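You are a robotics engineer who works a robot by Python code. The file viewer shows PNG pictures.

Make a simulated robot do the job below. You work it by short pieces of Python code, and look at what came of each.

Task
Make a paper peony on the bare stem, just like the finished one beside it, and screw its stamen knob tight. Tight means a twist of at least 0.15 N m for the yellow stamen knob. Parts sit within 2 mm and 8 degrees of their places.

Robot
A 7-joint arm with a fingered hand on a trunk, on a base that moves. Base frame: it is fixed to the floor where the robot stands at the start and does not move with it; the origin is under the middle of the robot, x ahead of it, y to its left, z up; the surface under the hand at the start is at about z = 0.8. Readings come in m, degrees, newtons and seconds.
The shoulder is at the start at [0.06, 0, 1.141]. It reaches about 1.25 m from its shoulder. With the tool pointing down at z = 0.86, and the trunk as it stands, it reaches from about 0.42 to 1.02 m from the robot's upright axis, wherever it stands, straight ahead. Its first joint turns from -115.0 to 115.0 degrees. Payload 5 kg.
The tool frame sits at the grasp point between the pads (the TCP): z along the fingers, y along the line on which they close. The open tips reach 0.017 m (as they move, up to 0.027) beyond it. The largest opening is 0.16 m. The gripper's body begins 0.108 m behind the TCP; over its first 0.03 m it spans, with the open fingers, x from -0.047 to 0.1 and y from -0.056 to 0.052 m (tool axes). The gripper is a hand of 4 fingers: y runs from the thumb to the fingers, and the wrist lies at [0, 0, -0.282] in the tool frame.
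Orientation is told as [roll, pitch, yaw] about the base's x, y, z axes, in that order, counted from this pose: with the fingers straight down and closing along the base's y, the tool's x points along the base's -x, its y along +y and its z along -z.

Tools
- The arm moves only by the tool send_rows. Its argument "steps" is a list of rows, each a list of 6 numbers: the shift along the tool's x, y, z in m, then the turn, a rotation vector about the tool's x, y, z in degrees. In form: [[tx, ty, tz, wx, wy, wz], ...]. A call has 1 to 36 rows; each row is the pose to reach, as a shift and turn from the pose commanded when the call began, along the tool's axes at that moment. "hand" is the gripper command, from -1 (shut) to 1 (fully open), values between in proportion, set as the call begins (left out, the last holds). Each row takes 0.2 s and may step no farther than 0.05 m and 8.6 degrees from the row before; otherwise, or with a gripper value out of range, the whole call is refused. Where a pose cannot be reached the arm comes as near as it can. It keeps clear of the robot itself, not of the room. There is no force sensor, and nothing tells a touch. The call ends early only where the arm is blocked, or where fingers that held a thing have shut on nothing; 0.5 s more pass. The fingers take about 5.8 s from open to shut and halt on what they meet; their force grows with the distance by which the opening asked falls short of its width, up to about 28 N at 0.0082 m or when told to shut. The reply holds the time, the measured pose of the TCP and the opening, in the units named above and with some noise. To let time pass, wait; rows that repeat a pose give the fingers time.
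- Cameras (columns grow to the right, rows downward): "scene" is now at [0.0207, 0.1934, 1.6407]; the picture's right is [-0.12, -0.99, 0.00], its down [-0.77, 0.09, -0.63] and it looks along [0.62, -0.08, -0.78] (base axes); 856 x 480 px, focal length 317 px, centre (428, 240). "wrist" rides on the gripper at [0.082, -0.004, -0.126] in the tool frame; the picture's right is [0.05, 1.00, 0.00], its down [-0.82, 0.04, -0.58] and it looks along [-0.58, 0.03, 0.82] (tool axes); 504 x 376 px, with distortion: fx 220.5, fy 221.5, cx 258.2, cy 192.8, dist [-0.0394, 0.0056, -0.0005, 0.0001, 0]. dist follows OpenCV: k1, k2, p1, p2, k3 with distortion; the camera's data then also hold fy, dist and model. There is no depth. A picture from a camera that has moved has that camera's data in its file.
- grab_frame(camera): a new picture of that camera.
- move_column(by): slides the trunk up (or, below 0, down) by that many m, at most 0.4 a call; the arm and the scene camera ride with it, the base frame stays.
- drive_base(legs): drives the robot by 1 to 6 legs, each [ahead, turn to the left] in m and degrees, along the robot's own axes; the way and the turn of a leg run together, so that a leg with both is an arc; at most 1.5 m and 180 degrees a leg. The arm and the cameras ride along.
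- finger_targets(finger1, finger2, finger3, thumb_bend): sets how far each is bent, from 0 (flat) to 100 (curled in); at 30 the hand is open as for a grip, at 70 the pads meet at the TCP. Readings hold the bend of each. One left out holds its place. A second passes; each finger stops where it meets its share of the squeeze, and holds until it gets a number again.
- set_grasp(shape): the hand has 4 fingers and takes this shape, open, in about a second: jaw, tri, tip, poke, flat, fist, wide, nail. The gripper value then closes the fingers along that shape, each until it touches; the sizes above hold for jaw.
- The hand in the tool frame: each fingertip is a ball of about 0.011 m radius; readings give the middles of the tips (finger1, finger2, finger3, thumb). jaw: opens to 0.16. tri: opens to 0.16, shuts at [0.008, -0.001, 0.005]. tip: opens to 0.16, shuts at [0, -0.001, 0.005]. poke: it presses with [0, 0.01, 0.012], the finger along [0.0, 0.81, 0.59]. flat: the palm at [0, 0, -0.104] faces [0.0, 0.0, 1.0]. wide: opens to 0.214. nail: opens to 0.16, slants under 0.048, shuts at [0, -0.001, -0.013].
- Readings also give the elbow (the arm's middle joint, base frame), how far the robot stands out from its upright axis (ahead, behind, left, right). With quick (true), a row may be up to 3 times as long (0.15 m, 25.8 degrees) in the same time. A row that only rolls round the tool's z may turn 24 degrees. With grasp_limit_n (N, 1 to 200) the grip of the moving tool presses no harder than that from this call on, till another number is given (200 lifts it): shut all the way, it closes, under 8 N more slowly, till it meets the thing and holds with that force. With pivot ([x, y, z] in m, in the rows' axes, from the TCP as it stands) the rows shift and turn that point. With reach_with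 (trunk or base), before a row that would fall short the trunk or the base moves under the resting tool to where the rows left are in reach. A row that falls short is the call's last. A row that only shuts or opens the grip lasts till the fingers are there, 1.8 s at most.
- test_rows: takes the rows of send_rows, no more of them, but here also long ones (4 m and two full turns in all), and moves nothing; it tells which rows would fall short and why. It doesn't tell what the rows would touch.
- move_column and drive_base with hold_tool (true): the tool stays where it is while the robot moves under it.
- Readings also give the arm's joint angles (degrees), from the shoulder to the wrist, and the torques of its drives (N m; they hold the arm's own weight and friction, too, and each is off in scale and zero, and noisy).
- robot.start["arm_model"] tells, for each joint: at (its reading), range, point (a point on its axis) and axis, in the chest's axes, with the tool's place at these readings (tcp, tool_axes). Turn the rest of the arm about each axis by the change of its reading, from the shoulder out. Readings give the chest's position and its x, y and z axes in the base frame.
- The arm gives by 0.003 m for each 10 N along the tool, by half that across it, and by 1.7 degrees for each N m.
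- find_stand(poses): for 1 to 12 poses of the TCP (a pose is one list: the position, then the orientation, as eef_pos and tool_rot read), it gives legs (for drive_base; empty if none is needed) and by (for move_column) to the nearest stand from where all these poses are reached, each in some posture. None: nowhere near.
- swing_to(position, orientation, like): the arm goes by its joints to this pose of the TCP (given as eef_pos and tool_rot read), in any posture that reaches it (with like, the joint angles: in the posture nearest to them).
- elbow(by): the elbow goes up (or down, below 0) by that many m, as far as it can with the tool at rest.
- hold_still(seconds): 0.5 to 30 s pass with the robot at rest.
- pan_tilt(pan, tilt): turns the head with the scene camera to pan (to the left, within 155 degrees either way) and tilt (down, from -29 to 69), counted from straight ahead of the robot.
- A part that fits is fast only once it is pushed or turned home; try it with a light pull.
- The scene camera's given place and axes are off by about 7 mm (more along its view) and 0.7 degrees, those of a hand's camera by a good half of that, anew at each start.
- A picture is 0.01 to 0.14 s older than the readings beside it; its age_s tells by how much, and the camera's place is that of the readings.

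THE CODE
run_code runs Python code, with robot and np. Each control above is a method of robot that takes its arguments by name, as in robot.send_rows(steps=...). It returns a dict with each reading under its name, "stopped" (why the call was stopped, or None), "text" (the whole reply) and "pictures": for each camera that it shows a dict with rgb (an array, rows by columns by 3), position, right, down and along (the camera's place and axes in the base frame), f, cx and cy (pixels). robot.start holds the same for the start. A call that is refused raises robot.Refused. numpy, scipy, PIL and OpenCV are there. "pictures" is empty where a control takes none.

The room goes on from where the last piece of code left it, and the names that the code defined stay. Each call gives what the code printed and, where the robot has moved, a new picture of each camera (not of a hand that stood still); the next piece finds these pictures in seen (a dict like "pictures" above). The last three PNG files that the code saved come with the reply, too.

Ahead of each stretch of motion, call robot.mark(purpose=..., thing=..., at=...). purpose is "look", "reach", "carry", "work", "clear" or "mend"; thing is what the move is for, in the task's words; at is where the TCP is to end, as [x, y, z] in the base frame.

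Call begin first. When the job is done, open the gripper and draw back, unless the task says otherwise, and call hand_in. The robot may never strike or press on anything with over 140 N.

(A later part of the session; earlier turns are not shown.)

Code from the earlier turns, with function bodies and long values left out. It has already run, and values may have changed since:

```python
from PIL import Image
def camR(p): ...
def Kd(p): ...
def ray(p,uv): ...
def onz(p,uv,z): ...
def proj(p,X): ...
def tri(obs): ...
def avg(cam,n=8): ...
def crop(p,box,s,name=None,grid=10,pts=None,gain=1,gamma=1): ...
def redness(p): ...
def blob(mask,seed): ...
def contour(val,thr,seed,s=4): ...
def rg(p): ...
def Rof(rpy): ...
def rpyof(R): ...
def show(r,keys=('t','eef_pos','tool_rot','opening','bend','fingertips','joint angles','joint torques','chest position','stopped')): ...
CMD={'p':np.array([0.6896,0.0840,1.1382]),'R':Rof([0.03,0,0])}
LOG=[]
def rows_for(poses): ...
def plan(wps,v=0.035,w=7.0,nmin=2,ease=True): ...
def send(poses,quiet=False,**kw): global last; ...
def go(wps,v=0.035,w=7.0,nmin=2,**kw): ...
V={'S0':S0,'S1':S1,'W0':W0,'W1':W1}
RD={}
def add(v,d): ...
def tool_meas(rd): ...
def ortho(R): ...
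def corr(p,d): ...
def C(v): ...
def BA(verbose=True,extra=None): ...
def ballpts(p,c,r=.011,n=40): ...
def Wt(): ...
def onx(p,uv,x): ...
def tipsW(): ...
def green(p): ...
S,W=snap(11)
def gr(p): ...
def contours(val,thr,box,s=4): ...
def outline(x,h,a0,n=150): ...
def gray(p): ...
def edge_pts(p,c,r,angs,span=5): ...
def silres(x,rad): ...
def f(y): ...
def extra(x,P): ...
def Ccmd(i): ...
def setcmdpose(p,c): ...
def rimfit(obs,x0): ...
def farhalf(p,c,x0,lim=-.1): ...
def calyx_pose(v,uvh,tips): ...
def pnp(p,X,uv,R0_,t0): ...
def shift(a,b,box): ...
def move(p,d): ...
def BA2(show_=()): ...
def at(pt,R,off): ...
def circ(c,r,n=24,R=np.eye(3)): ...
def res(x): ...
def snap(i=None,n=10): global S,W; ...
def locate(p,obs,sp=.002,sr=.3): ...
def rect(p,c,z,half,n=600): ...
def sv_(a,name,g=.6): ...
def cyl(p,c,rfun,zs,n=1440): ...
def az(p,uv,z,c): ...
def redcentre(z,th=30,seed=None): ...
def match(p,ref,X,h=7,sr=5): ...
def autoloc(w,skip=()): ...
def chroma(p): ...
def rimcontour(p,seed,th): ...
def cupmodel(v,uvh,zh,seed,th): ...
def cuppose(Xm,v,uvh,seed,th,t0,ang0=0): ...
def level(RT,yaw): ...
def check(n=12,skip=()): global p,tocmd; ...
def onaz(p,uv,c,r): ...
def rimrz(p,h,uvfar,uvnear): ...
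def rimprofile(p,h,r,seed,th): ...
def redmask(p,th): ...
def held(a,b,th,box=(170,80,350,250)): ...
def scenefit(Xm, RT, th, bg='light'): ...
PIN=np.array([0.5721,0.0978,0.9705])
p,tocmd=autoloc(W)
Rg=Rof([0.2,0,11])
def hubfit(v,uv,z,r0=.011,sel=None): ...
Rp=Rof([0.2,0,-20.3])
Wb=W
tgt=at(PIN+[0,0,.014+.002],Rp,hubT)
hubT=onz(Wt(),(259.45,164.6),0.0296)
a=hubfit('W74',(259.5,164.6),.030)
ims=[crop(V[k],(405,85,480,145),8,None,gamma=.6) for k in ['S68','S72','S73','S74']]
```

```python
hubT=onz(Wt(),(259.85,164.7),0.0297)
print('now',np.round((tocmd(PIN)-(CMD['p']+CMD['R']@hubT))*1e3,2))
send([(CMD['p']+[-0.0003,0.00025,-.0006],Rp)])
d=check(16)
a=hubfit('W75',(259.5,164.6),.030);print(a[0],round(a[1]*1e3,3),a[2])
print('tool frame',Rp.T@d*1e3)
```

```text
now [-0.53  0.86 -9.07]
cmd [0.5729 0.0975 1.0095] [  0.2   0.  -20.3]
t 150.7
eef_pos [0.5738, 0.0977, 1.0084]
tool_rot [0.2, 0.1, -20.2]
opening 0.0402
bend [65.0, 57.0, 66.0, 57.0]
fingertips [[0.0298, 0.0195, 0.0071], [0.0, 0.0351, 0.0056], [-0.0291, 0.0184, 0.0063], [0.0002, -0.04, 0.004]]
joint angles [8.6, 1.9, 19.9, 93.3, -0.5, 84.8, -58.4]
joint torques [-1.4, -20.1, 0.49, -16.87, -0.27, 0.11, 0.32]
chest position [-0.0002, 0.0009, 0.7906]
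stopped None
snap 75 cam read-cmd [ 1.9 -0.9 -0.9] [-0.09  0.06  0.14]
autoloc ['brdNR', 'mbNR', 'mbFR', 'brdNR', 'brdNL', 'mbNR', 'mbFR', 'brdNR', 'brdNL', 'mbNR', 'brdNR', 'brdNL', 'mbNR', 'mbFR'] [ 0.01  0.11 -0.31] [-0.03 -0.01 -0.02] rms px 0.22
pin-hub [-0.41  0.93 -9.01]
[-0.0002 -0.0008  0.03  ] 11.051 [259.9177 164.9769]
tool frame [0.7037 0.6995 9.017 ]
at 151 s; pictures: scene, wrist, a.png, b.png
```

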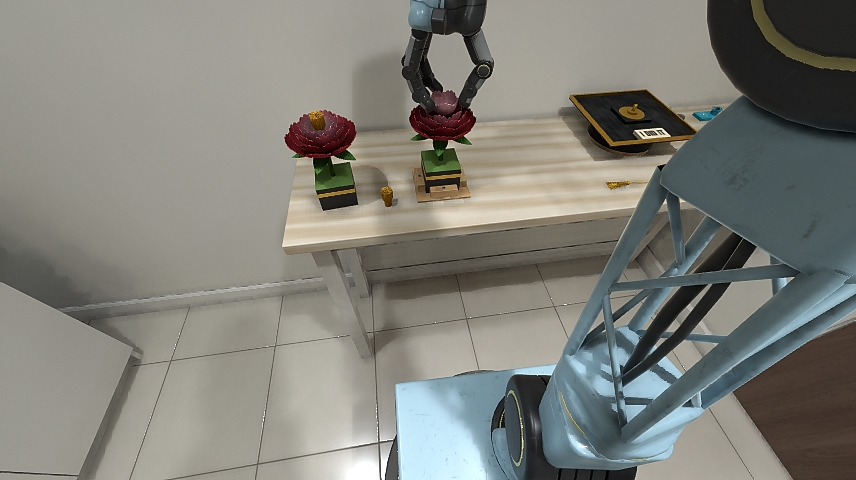

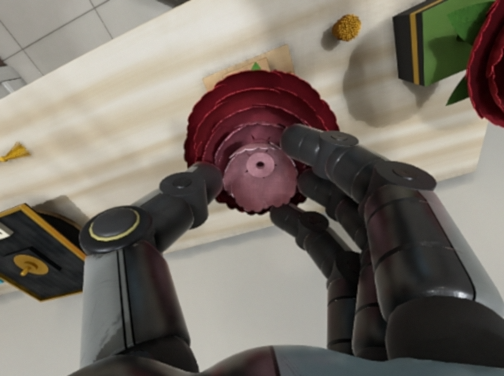

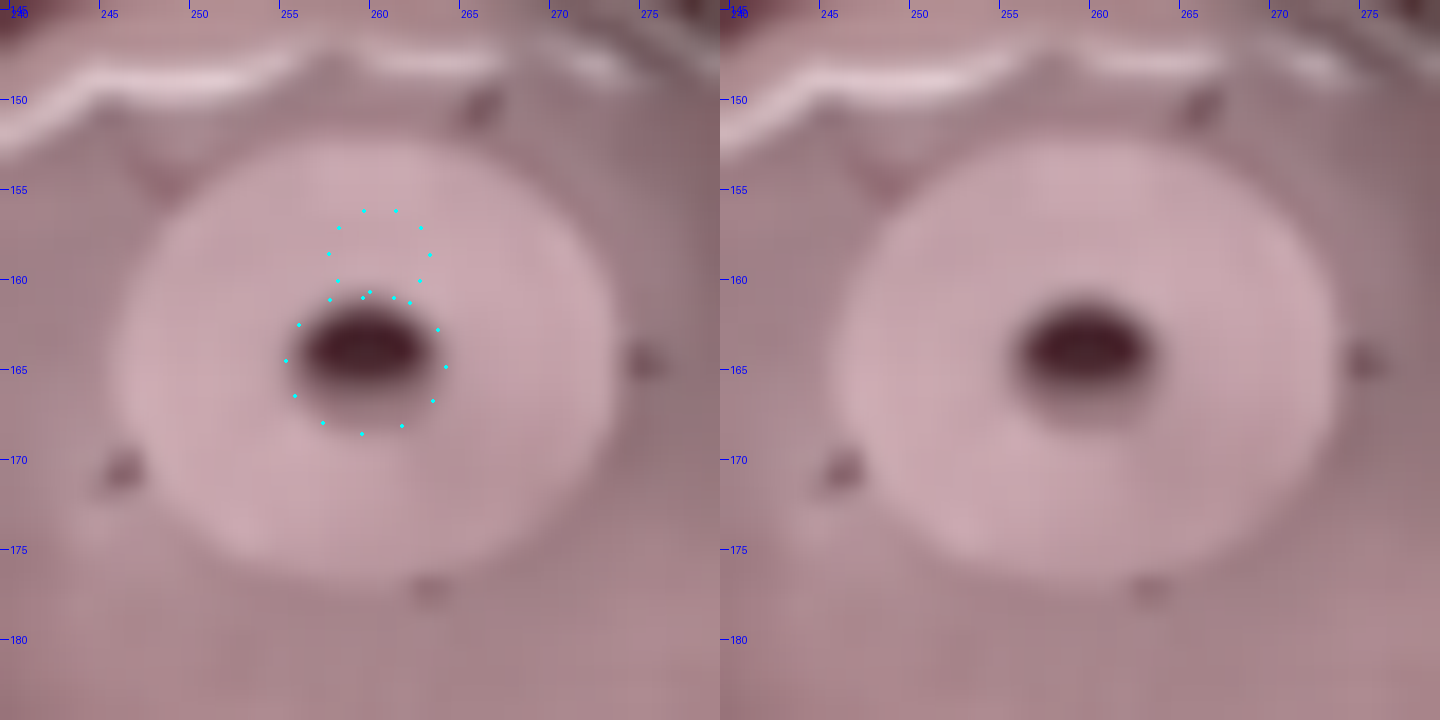

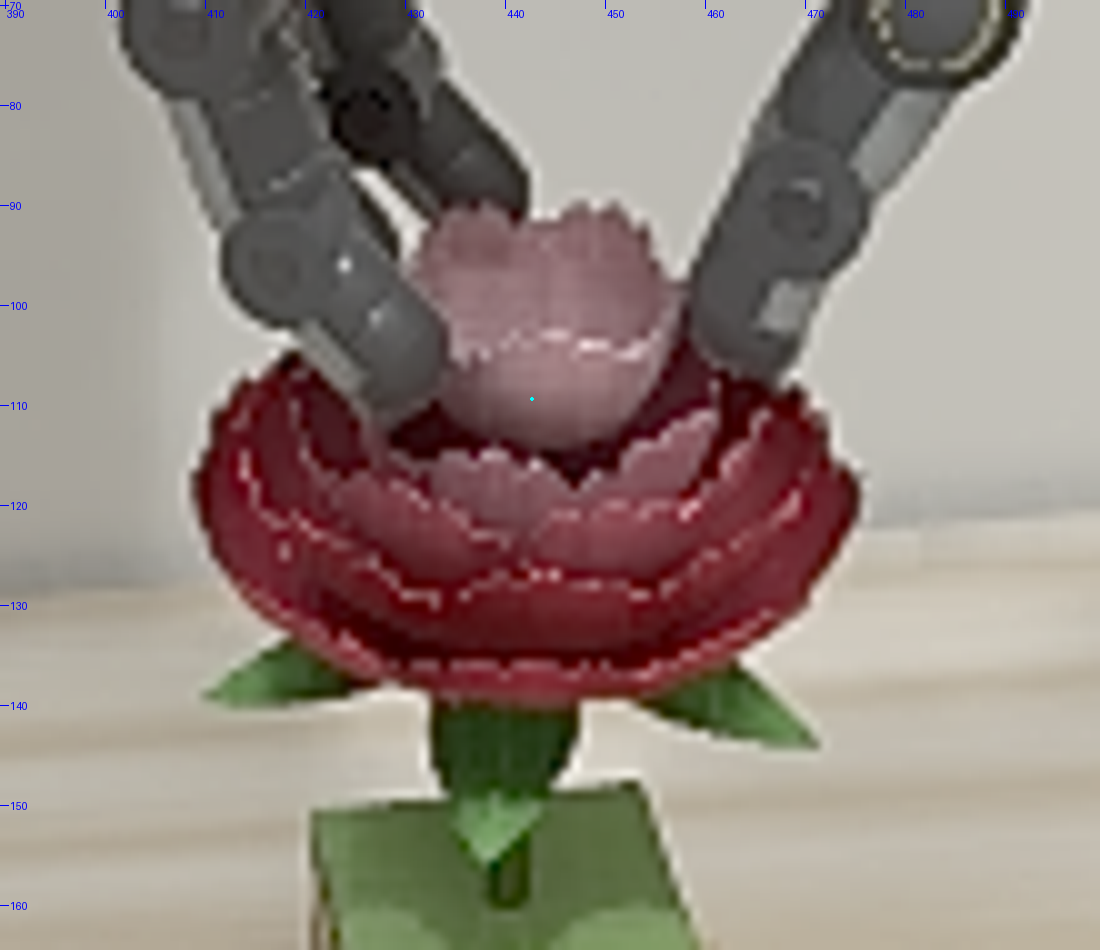

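```python
send([(CMD['p']+[-0.0003,0.0004,-.0002],Rp)]*2)
d=check(16)
print('tool frame',Rp.T@d*1e3)
```

```text
cmd [0.5726 0.0979 1.0093] [  0.2   0.  -20.3]
t 151.2
eef_pos [0.5731, 0.0979, 1.0081]
tool_rot [0.2, 0.0, -20.2]
opening 0.0402
bend [65.0, 57.0, 66.0, 57.0]
fingertips [[0.0298, 0.0195, 0.0071], [0.0, 0.0351, 0.0056], [-0.0291, 0.0184, 0.0063], [0.0002, -0.04, 0.004]]
joint angles [8.6, 1.9, 19.9, 93.4, -0.5, 84.7, -58.4]
joint torques [-1.8, -20.46, 0.55, -16.29, -0.11, 0.18, 0.38]
chest position [-0.0002, 0.0009, 0.7906]
stopped None
snap 76 cam read-cmd [ 1.8 -1.3 -2.3] [-0.05  0.18  0.21]
autoloc ['brdNR', 'mbNR', 'mbFR', 'brdNR', 'brdNL', 'mbNR', 'mbFR', 'brdNR', 'brdNL', 'mbNR', 'mtNR', 'brdNR', 'brdNL', 'mbNR', 'mtNR', 'mbFR'] [-0.2  -0.08 -1.17] [-0.02 -0.13 -0.  ] rms px 0.33
pin-hub [-0.25  0.66 -8.12]
tool frame [0.4657 0.507  8.1264]
at 151 s; pictures: scene, wrist, a.png, b.png
```

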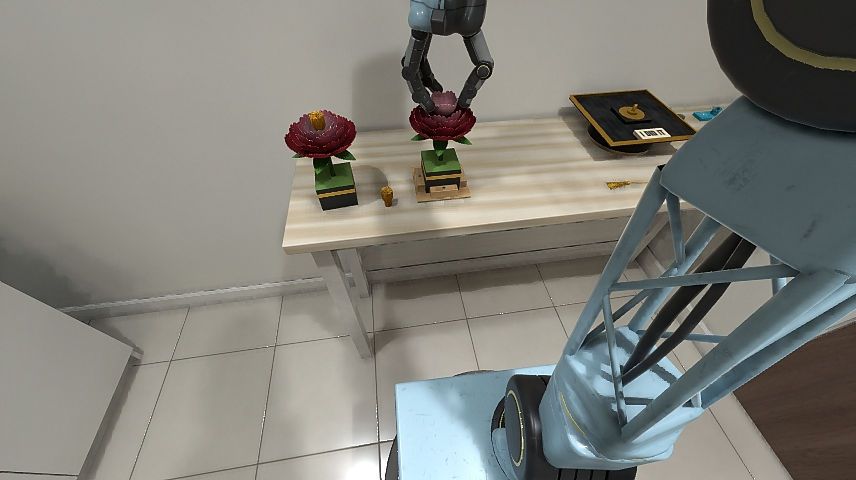

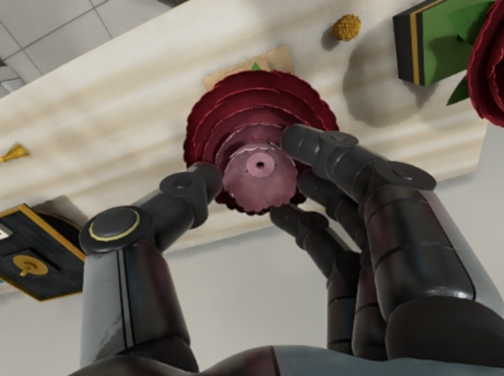

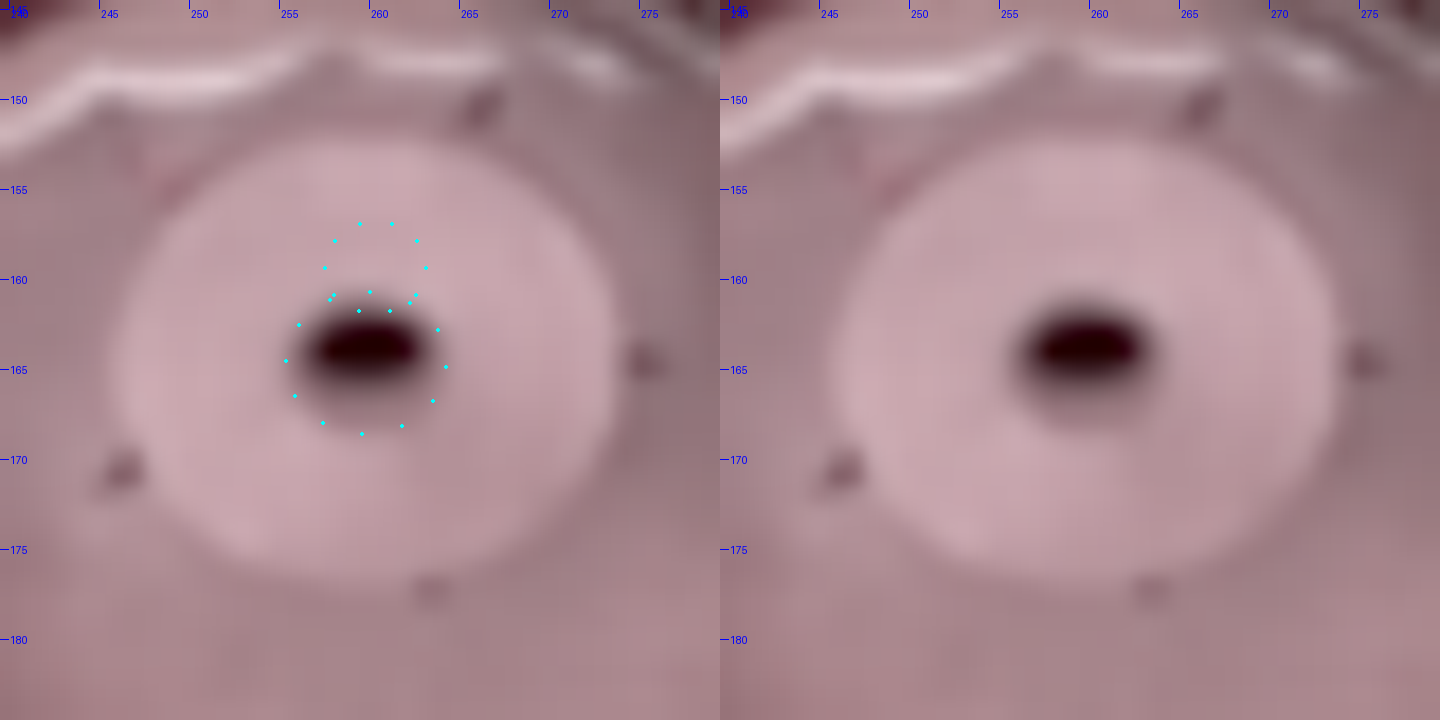

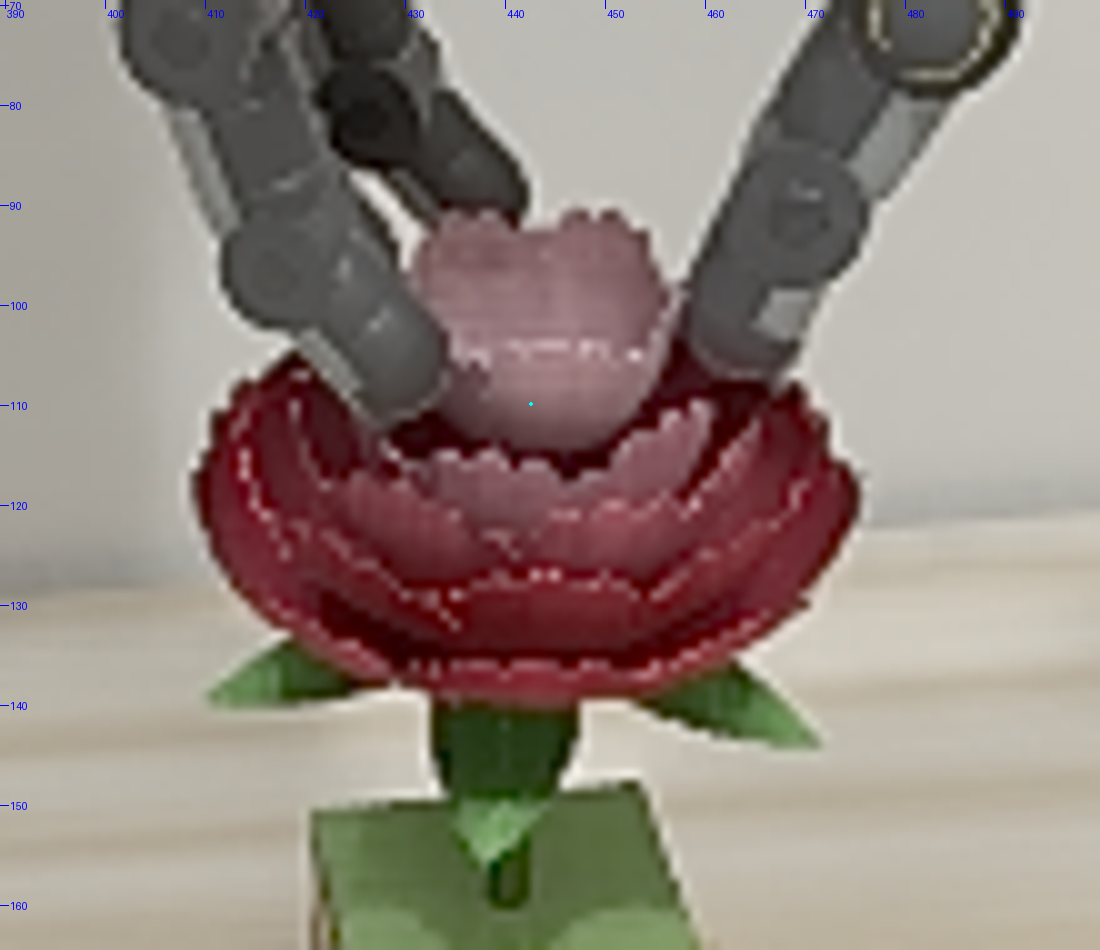

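```python
send([(CMD['p']+[-0.0003,0.0003,0.0001],Rp)]*2)
d=check(20)
print('tool frame',Rp.T@d*1e3)
for sk in [('mtNR',),('mbFR','mtNR'),('brdNR','mtNR'),('brdNL','mtNR')]:
    q,tc=autoloc(W,sk);print(Rp.T@(tc(PIN)-(CMD['p']+CMD['R']@hubT))*1e3)
```

```text
cmd [0.5723 0.0982 1.0094] [  0.2   0.  -20.3]
t 151.9
eef_pos [0.5731, 0.0981, 1.0082]
tool_rot [0.2, 0.1, -20.2]
opening 0.0402
bend [65.0, 57.0, 66.0, 57.0]
fingertips [[0.0298, 0.0195, 0.0071], [0.0, 0.0351, 0.0056], [-0.0291, 0.0184, 0.0063], [0.0002, -0.04, 0.004]]
joint angles [8.6, 2.0, 19.9, 93.4, -0.5, 84.7, -58.4]
joint torques [-1.34, -20.19, 0.14, -15.97, -0.12, 0.15, 0.36]
chest position [-0.0002, 0.0009, 0.7906]
stopped None
snap 77 cam read-cmd [ 2.2 -1.4 -2.4] [-0.05  0.19  0.21]
autoloc ['brdNR', 'mbNR', 'mbFR', 'brdNR', 'brdNL', 'mbNR', 'mbFR', 'brdNR', 'brdNL', 'mbNR', 'mtNR', 'brdNR', 'brdNL', 'mbNR', 'mtNR', 'mbFR'] [-0.05 -0.13 -1.17] [-0.04 -0.16 -0.01] rms px 0.35
pin-hub [-0.17  0.5  -8.27]
tool frame [0.3327 0.376  8.2668]
autoloc ['brdNR', 'mbNR', 'mbFR', 'brdNR', 'brdNL', 'mbNR', 'mbFR', 'brdNR', 'brdNL', 'mbNR', 'brdNR', 'brdNL', 'mbNR', 'mbFR'] [ 0.52  0.18 -0.78] [-0.08 -0.06 -0.04] rms px 0.26
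[0.5424 0.1372 8.5395]
autoloc ['brdNR', 'mbNR', 'brdNR', 'brdNL', 'mbNR', 'brdNR', 'brdNL', 'mbNR', 'brdNR', 'brdNL', 'mbNR'] [ 0.49  0.16 -0.75] [-0.08 -0.06 -0.05] rms px 0.28
[0.5373 0.1605 8.5709]
autoloc ['mbNR', 'mbFR', 'brdNL', 'mbNR', 'mbFR', 'brdNL', 'mbNR', 'brdNL', 'mbNR', 'mbFR'] [ 0.41  0.16 -1.57] [-0.02 -0.06 -0.11] rms px 0.14
[0.3954 0.1249 7.722 ]
autoloc ['brdNR', 'mbNR', 'mbFR', 'brdNR', 'mbNR', 'mbFR', 'brdNR', 'mbNR', 'brdNR', 'mbNR', 'mbFR'] [ 0.59 -0.26 -0.71] [-0.04 -0.07 -0.  ] rms px 0.25
[0.736  0.3498 8.6011]
at 152 s; pictures: scene, wrist, a.png, b.png
```

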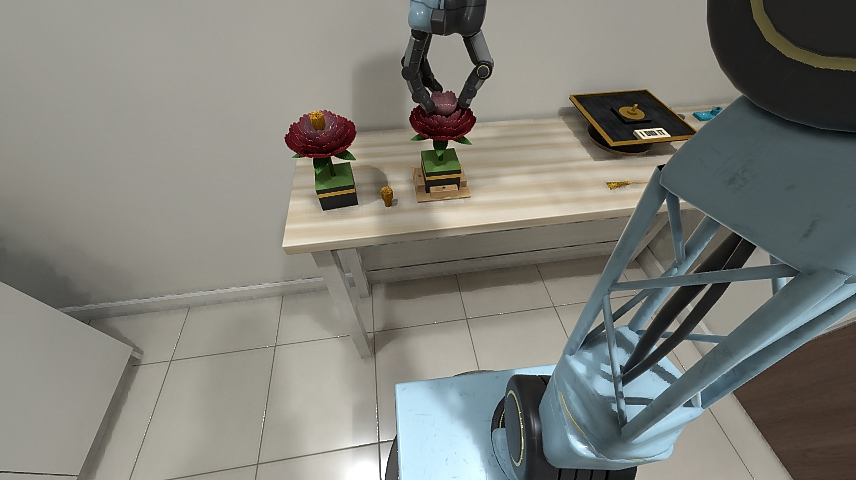

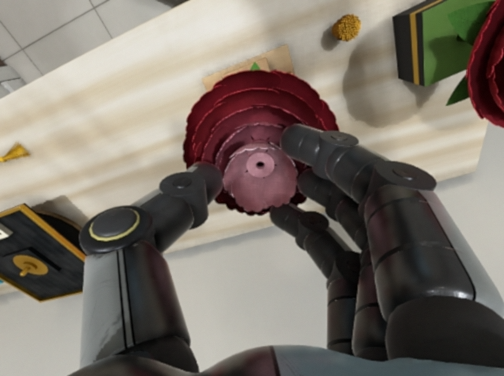

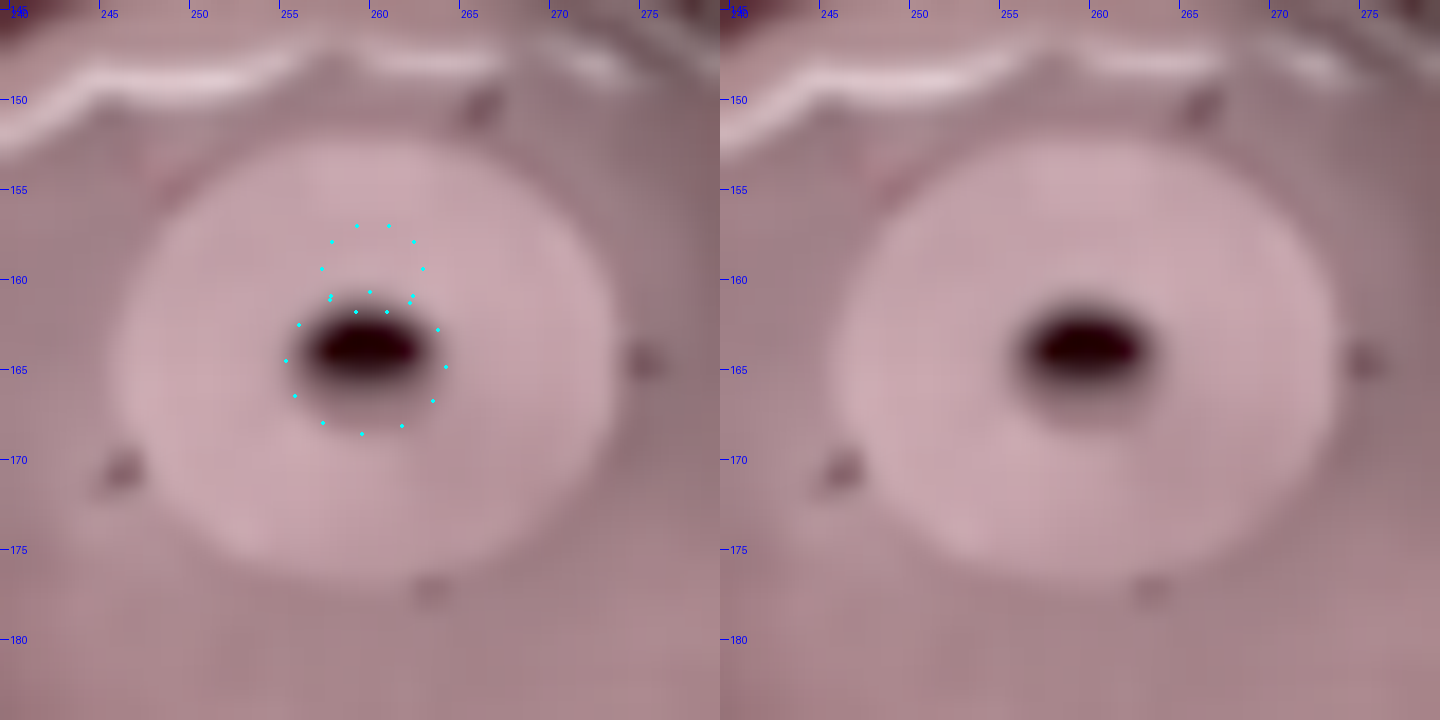

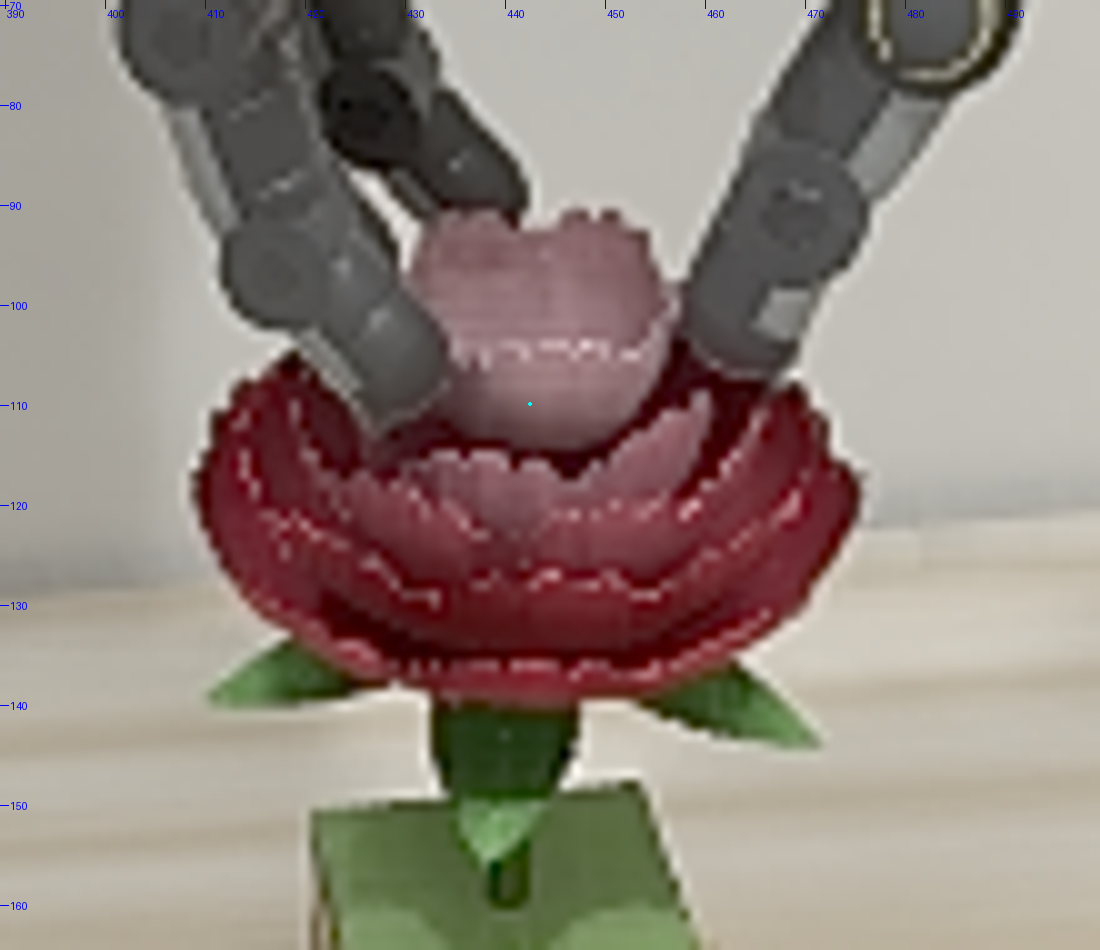

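```python
robot.mark(purpose='clear',thing='fifth petal cup (pale pink)',at=[0.572,0.098,1.03])
send([(CMD['p'],Rp)],hand=0.058/0.08-1)
snap(n=14)
p,tocmd=autoloc(W)
pts=np.vstack([proj(p,circ(np.r_[PIN[:2],0.9563],.011)),proj(p,circ(np.r_[PIN[:2],0.9563],.003,n=10)),proj(p,circ(np.r_[PIN[:2],0.9835],.025,n=40)),proj(p,PIN)[None]])
crop(W,(195,100,325,230),7,'a.png',gamma=.6,pts=pts)
crop(S,(390,70,500,165),10,'b.png',gamma=.6)
```

```text
cmd [0.5723 0.0982 1.0094] [  0.2   0.  -20.3]
t 153.6
eef_pos [0.5731, 0.098, 1.0081]
tool_rot [0.2, 0.0, -20.2]
opening 0.0588
bend [55.0, 55.0, 56.0, 55.0]
fingertips [[0.0303, 0.0388, 0.0074], [0.0005, 0.0401, 0.0061], [-0.03, 0.0387, 0.0066], [0.0003, -0.044, 0.005]]
joint angles [8.6, 2.0, 19.9, 93.4, -0.6, 84.7, -58.4]
joint torques [-1.71, -20.9, 0.39, -16.51, -0.15, 0.18, 0.39]
chest position [-0.0002, 0.0009, 0.7906]
stopped None
snap 78 cam read-cmd [ 2.2 -1.5 -2.5] [-0.07  0.19  0.21]
autoloc ['brdNR', 'mbNR', 'mbFR', 'brdNR', 'brdNL', 'mbNR', 'mbFR', 'brdNR', 'brdNL', 'mbNR', 'mtNR', 'brdNR', 'brdNL', 'mbNR', 'mtNR', 'mbFR'] [ 0.01 -0.18 -1.54] [-0.04 -0.15 -0.01] rms px 0.35
at 154 s; pictures: scene, wrist, a.png, b.png
```

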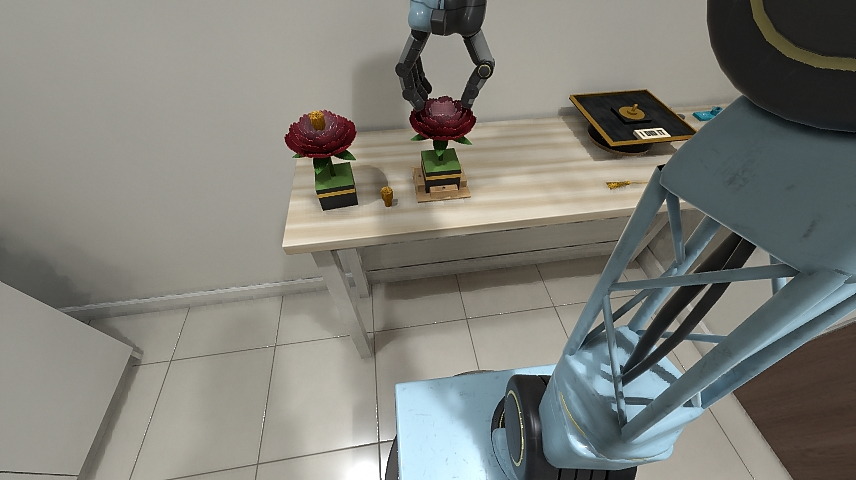

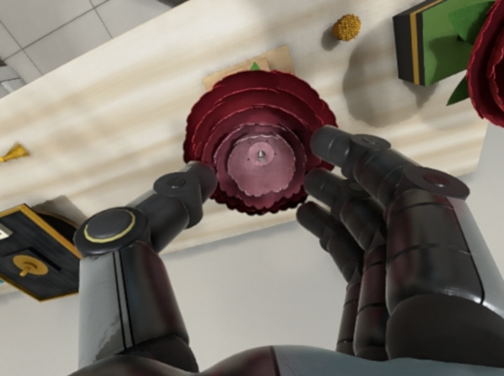

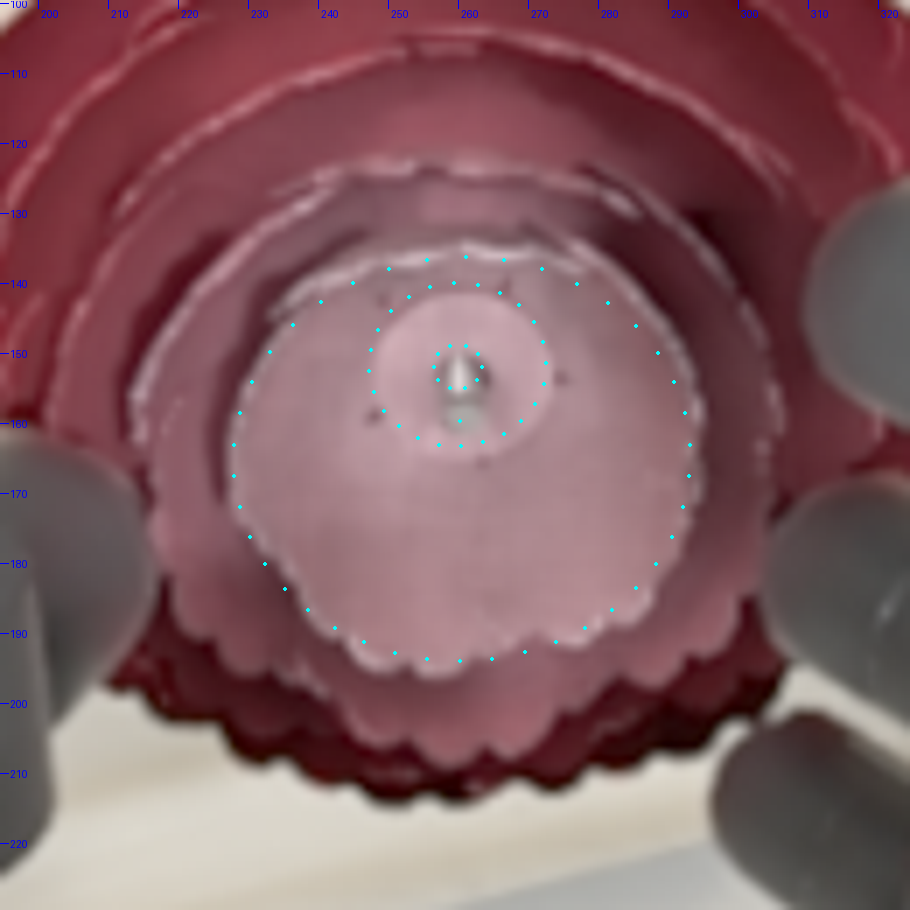

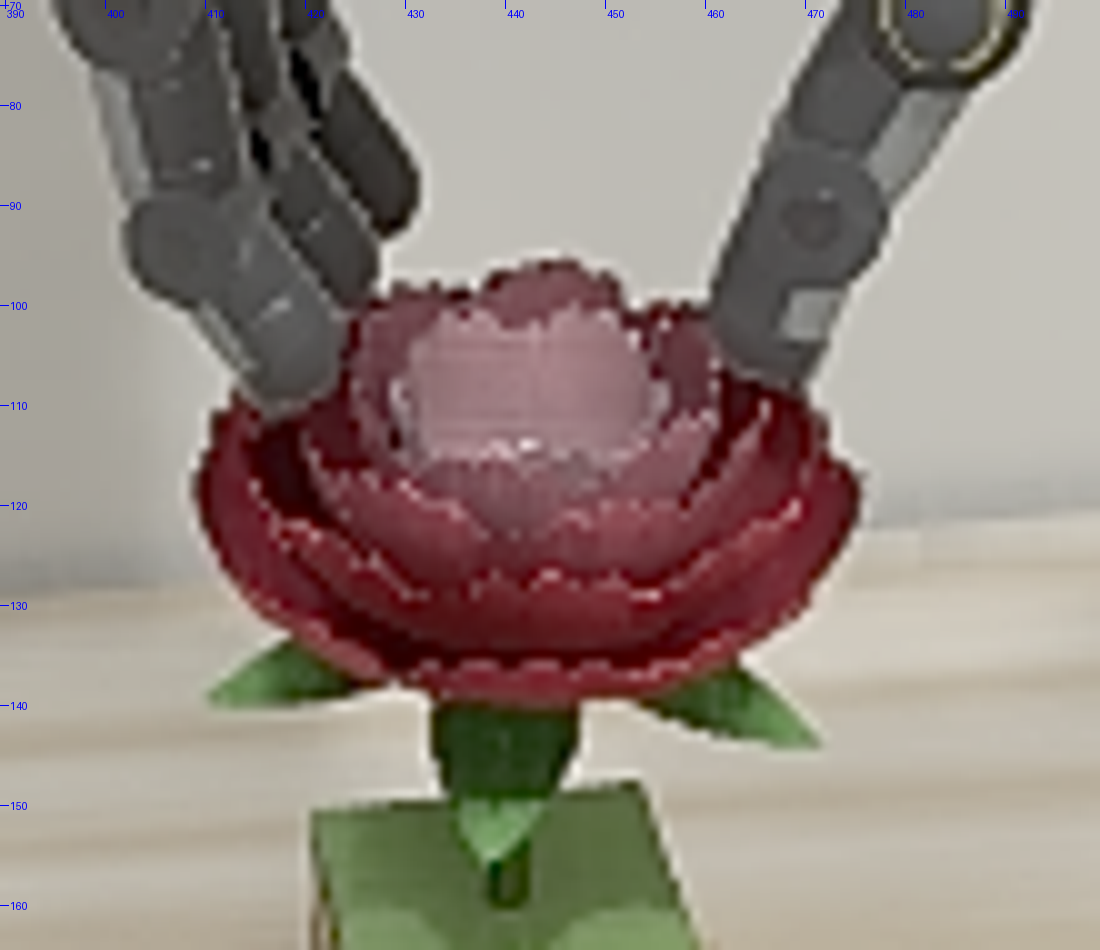

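```python
for c,r in LOG[:40]:
    print(np.round(c['p'],4),np.round(rpyof(c['R']),1),r['t'],r['opening'],r['bend'],r['fingertips'])
print({k:RD[k][0]['t'] for k in RD})
a=crop(S,(372,178,402,213),20,None,grid=5,gamma=.7);b=crop(S,(297,102,337,137),20,None,grid=5,gamma=.7)
Image.fromarray(np.hstack([a,b])).save('a.png')
a=crop(V['W64'],(335,68,375,108),16,None,grid=5,gamma=.7);b=crop(V['W64'],(454,168,504,208),16,None,grid=5,gamma=.7)
Image.fromarray(np.hstack([a,b])).save('b.png')
```

```text
0.  44.6] 9.9 0.1598 [30.0, 30.0, 30.0, 30.0] [[0.0302, 0.0895, 0.006], [0.0001, 0.0897, 0.0056], [-0.0304, 0.0905, 0.0057], [-0.0006, -0.0924, 0.0042]]
[ 0.5469 -0.1878  0.829 ] [ 0.   0.  44.6] 11.1 0.1598 [30.0, 30.0, 30.0, 30.0] [[0.0302, 0.0895, 0.006], [0.0001, 0.0897, 0.0056], [-0.0304, 0.0905, 0.0057], [-0.0006, -0.0924, 0.0042]]
[ 0.5646 -0.1872  0.861 ] [ 0.   0.  44.6] 13.9 0.1568 [38.0, 30.0, 38.0, 31.0] [[0.0296, 0.0737, 0.0097], [0.0001, 0.0897, 0.0056], [-0.0298, 0.0741, 0.0102], [0.0008, -0.0941, 0.0021]]
[ 0.5772 -0.2     0.861 ] [ 0.   0.  44.6] 15.4 0.1101 [48.0, 30.0, 48.0, 40.0] [[0.03, 0.0544, 0.0065], [0.0001, 0.0897, 0.0056], [-0.0297, 0.0537, 0.0072], [0.0, -0.0677, 0.0071]]
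[ 0.6009 -0.2214  0.845 ] [ 0.   0.  44.6] 17.6 0.0988 [53.0, 30.0, 53.0, 43.0] [[0.03, 0.0453, 0.0069], [0.0001, 0.0897, 0.0056], [-0.0302, 0.0451, 0.0064], [0.0, -0.065, 0.0058]]
[ 0.5992 -0.2188  0.821 ] [ 0.   0.  44.6] 18.7 0.0988 [53.0, 30.0, 53.0, 43.0] [[0.03, 0.0453, 0.0069], [0.0001, 0.0897, 0.0056], [-0.0302, 0.0451, 0.0064], [0.0, -0.065, 0.0058]]
[ 0.5964 -0.2159  0.856 ] [ 0.   0.  44.6] 23.2 0.0554 [59.0, 30.0, 59.0, 61.0] [[0.0302, 0.0296, 0.0093], [0.0001, 0.0897, 0.0056], [-0.0298, 0.0313, 0.0093], [-0.0008, -0.0332, 0.0051]]
[ 0.5981 -0.2179  0.819 ] [ 2.5 -0.  44.6] 25.7 0.0804 [54.0, 30.0, 54.0, 52.0] [[0.0302, 0.0423, 0.0069], [0.0001, 0.0897, 0.0056], [-0.0302, 0.0421, 0.0065], [-0.0005, -0.047, 0.0043]]
[ 0.5981 -0.2179  0.8188] [ 0.3  0.  44.6] 28.6 0.0856 [56.0, 30.0, 56.0, 48.0] [[0.0298, 0.0385, 0.0083], [0.0001, 0.0897, 0.0056], [-0.0297, 0.0377, 0.0084], [0.0, -0.0581, 0.0058]]
[ 0.5981 -0.2179  0.821 ] [ 0.3  0.  44.6] 31.0 0.0691 [56.0, 30.0, 60.0, 56.0] [[0.0301, 0.0397, 0.0085], [0.0001, 0.0897, 0.0056], [-0.0304, 0.0312, 0.0071], [0.0, -0.0404, 0.0038]]
[ 0.5981 -0.2179  0.833 ] [ 0.3  0.  44.6] 33.5 0.0642 [56.0, 30.0, 61.0, 60.0] [[0.0301, 0.0397, 0.0085], [0.0001, 0.0897, 0.0056], [-0.03, 0.0279, 0.0053], [0.0002, -0.0334, 0.004]]
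[ 0.6168 -0.1815  0.865 ] [ 0.   0.  59.3] 34.9 0.0642 [56.0, 30.0, 61.0, 59.0] [[0.0301, 0.0397, 0.0085], [0.0001, 0.0897, 0.0056], [-0.03, 0.0279, 0.0053], [0.0002, -0.0334, 0.004]]
[ 0.6168 -0.1815  0.85  ] [ 0.   0.  59.3] 42.5 0.0414 [1.0, 64.0, 2.0, 50.0] [[0.0304, 0.1245, -0.0144], [-0.0005, 0.0317, -0.0124], [-0.0298, 0.1225, -0.0127], [-0.0002, -0.0341, -0.0143]]
[ 0.6163 -0.183   0.8012] [ 0.   0.  59.3] 43.9 0.0415 [1.0, 64.0, 2.0, 50.0] [[0.0304, 0.1245, -0.0144], [-0.0005, 0.0317, -0.0124], [-0.0298, 0.1225, -0.0127], [-0.0002, -0.0341, -0.0143]]
[ 0.6163 -0.183   0.7997] [ 0.   0.  59.3] 44.9 0.025 [1.0, 70.0, 3.0, 54.0] [[0.0304, 0.1245, -0.0144], [0.0001, 0.0217, -0.0121], [-0.0293, 0.122, -0.0126], [0.0001, -0.0264, -0.0143]]
[ 0.6163 -0.183   0.8397] [ 0.   0.  59.3] 47.0 0.0072 [21.0, 75.0, 12.0, 58.0] [[0.0307, 0.1014, 0.0011], [-0.0001, 0.01, -0.0141], [-0.0302, 0.1121, -0.0041], [0.0002, -0.0162, -0.0147]]
[ 0.6294 -0.1957  0.8242] [ 0.   0.  51.2] 48.6 0.0355 [1.0, 65.0, 3.0, 50.0] [[0.0301, 0.1253, -0.0149], [-0.0003, 0.0296, -0.0129], [-0.0305, 0.1221, -0.0115], [-0.0002, -0.0306, -0.0135]]
[ 0.6294 -0.1957  0.8022] [ 0.   0.  51.2] 49.9 0.0355 [1.0, 65.0, 3.0, 50.0] [[0.0301, 0.1253, -0.0149], [-0.0003, 0.0296, -0.0129], [-0.0305, 0.1221, -0.0115], [-0.0002, -0.0306, -0.0135]]
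[ 0.5544 -0.1507  0.8022] [ 0.   0.  51.2] 52.0 0.0355 [1.0, 65.0, 3.0, 50.0] [[0.0301, 0.1253, -0.0149], [-0.0003, 0.0296, -0.0129], [-0.0305, 0.1221, -0.0115], [-0.0002, -0.0306, -0.0135]]
[ 0.5564 -0.1477  0.8222] [ 0.   0.  45.7] 53.0 0.0355 [1.0, 65.0, 3.0, 50.0] [[0.0301, 0.1253, -0.0149], [-0.0003, 0.0296, -0.0129], [-0.0305, 0.1221, -0.0115], [-0.0002, -0.0306, -0.0135]]
[ 0.5613 -0.2033  0.85  ] [ 0.   0.  45.7] 54.5 0.0637 [1.0, 55.0, 3.0, 45.0] [[0.0301, 0.1253, -0.0149], [-0.0001, 0.0433, 0.0002], [-0.0305, 0.1221, -0.0115], [-0.0003, -0.0453, -0.0014]]
[ 0.5607 -0.2034  0.8105] [ 0.   0.  45.7] 55.9 0.0563 [1.0, 56.0, 4.0, 43.0] [[0.0301, 0.1253, -0.0149], [-0.0004, 0.0421, -0.0038], [-0.0301, 0.1214, -0.0121], [0.0002, -0.0412, -0.0057]]
[ 0.5607 -0.2034  0.8045] [ 0.   0.  45.7] 57.6 0.046 [17.0, 63.0, 15.0, 49.0] [[0.0302, 0.1071, -0.0019], [0.0, 0.033, -0.0111], [-0.0299, 0.11, -0.0028], [-0.0007, -0.0378, -0.0104]]
[ 0.5607 -0.2034  0.8295] [ 0.   0.  45.7] 60.7 0.0434 [23.0, 65.0, 22.0, 50.0] [[0.0299, 0.1003, 0.0016], [-0.0006, 0.0299, -0.0107], [-0.0304, 0.0996, 0.002], [0.0001, -0.0366, -0.0121]]
[0.5365 0.1062 0.991 ] [  0.    0.  -10.5] 64.2 0.0431 [23.0, 65.0, 22.0, 46.0] [[0.0299, 0.1003, 0.0016], [-0.0001, 0.0288, -0.011], [-0.0304, 0.0996, 0.002], [0.0001, -0.0366, -0.0121]]
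[0.5851 0.0979 0.9665] [ -0.4   2.4 -10.5] 65.6 0.0431 [23.0, 65.0, 22.0, 46.0] [[0.0299, 0.1003, 0.0016], [-0.0001, 0.0288, -0.011], [-0.0304, 0.0996, 0.002], [0.0001, -0.0366, -0.0121]]
[0.5843 0.0985 0.962 ] [ -0.4   2.4 -10.5] 66.7 0.0431 [23.0, 65.0, 22.0, 46.0] [[0.0299, 0.1003, 0.0016], [-0.0001, 0.0288, -0.011], [-0.0304, 0.0996, 0.002], [0.0001, -0.0366, -0.0121]]
[0.5846 0.0988 0.9305] [ -0.4   2.4 -10.5] 68.4 0.0431 [23.0, 65.0, 22.0, 46.0] [[0.0299, 0.1003, 0.0016], [-0.0001, 0.0288, -0.011], [-0.0304, 0.0996, 0.002], [0.0001, -0.0366, -0.0121]]
[0.5846 0.0988 0.9305] [ -0.4   2.4 -10.5] 69.7 0.0842 [1.0, 49.0, 1.0, 49.0] [[0.0299, 0.1236, -0.0139], [0.0005, 0.0531, 0.0058], [-0.0301, 0.1249, -0.0137], [0.0001, -0.0543, 0.0041]]
[0.655 0.275 1.06 ] [ 0.  0. 30.] 72.2 0.1601 [1.0, 30.0, 1.0, 29.0] [[0.0299, 0.1236, -0.0139], [0.0004, 0.0912, 0.0066], [-0.0301, 0.1249, -0.0137], [0.0, -0.0927, 0.0035]]
[0.7072 0.3199 0.868 ] [ 0.  0. 32.] 75.4 0.1477 [33.0, 33.0, 33.0, 33.0] [[0.0298, 0.084, 0.0059], [0.0, 0.0856, 0.0057], [-0.0301, 0.0845, 0.0071], [0.0001, -0.0868, 0.004]]
[0.7049 0.3213 0.823 ] [ 0.  0. 32.] 77.0 0.141 [34.0, 34.0, 35.0, 35.0] [[0.0305, 0.0822, 0.0064], [0.0001, 0.0826, 0.0071], [-0.0302, 0.0814, 0.0058], [-0.0003, -0.0828, 0.0042]]
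[0.7065 0.3227 0.823 ] [ 0.  0. 32.] 78.7 0.1169 [43.0, 38.0, 44.0, 39.0] [[0.0298, 0.0634, 0.0063], [0.0, 0.0744, 0.0072], [-0.0308, 0.0638, 0.0053], [-0.0004, -0.0773, 0.0042]]
[0.7065 0.3227 0.853 ] [ 0.  0. 32.] 80.3 0.1105 [45.0, 40.0, 44.0, 42.0] [[0.0299, 0.0611, 0.0059], [-0.0003, 0.0715, 0.0053], [-0.0302, 0.0622, 0.006], [0.0001, -0.0719, 0.0039]]
[0.5735 0.0922 1.0035] [0. 0. 5.] 83.9 0.1105 [45.0, 40.0, 44.0, 42.0] [[0.0299, 0.0611, 0.0059], [-0.0003, 0.0715, 0.0053], [-0.0302, 0.0622, 0.006], [0.0001, -0.0719, 0.0039]]
[0.5724 0.0934 0.9873] [-5.6  0.4  5.5] 85.2 0.1105 [45.0, 40.0, 44.0, 42.0] [[0.0299, 0.0611, 0.0059], [-0.0003, 0.0715, 0.0053], [-0.0302, 0.0622, 0.006], [0.0001, -0.0719, 0.0039]]
[0.5721 0.0938 0.9793] [-5.6  0.4  5.5] 86.4 0.1103 [45.0, 40.0, 44.0, 42.0] [[0.0299, 0.0611, 0.0059], [-0.0003, 0.0715, 0.0053], [-0.0302, 0.0622, 0.006], [0.0001, -0.0719, 0.0039]]
[0.5721 0.0935 0.9568] [-5.6  0.4  5.5] 87.6 0.1103 [45.0, 40.0, 44.0, 42.0] [[0.0299, 0.0611, 0.0059], [-0.0003, 0.0715, 0.0053], [-0.0302, 0.0622, 0.006], [0.0001, -0.0719, 0.0039]]
[0.5721 0.0935 0.9568] [-5.6  0.4  5.5] 89.5 0.1484 [33.0, 33.0, 33.0, 33.0] [[0.0295, 0.0848, 0.0067], [-0.0001, 0.0848, 0.0057], [-0.0297, 0.0841, 0.0059], [0.0002, -0.0871, 0.0036]]
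{2: 7.6, 3: 9.9, 4: 12.4, 5: 13.9, 6: 15.4, 7: 17.6, 8: 18.7, 9: 21.0, 10: 21.8, 11: 23.2, 12: 25.7, 13: 27.0, 14: 28.6, 15: 29.9, 16: 31.0, 17: 33.5, 18: 42.5, 19: 43.9, 20: 44.9, 21: 47.0, 22: 49.9, 23: 52.0, 24: 54.5, 25: 55.9, 26: 57.6, 27: 60.7, 28: 64.2, 29: 65.6, 30: 66.7, 31: 68.4, 32: 69.7, 33: 72.2, 34: 75.4, 35: 77.0, 36: 78.7, 37: 80.3, 38: 83.9, 39: 85.2, 40: 86.4, 41: 87.6, 42: 89.5, 43: 92.9, 44: 94.4, 45: 97.1, 46: 98.5, 47: 102.2, 48: 103.3, 49: 105.0, 50: 106.7, 51: 110.1, 52: 111.5, 53: 113.8, 54: 115.4, 55: 118.5, 56: 119.5, 57: 121.0, 58: 122.6, 59: 123.5, 60: 126.1, 61: 127.2, 62: 129.9, 63: 131.3, 64: 134.0, 65: 135.2, 66: 136.2, 67: 137.8, 68: 140.5, 69: 141.7, 70: 144.7, 71: 145.8, 72: 148.7, 73: 149.5, 74: 150.4, 75: 150.7, 76: 151.2, 77: 151.9, 78: 153.6}
at 154 s; pictures: a.png, b.png
```

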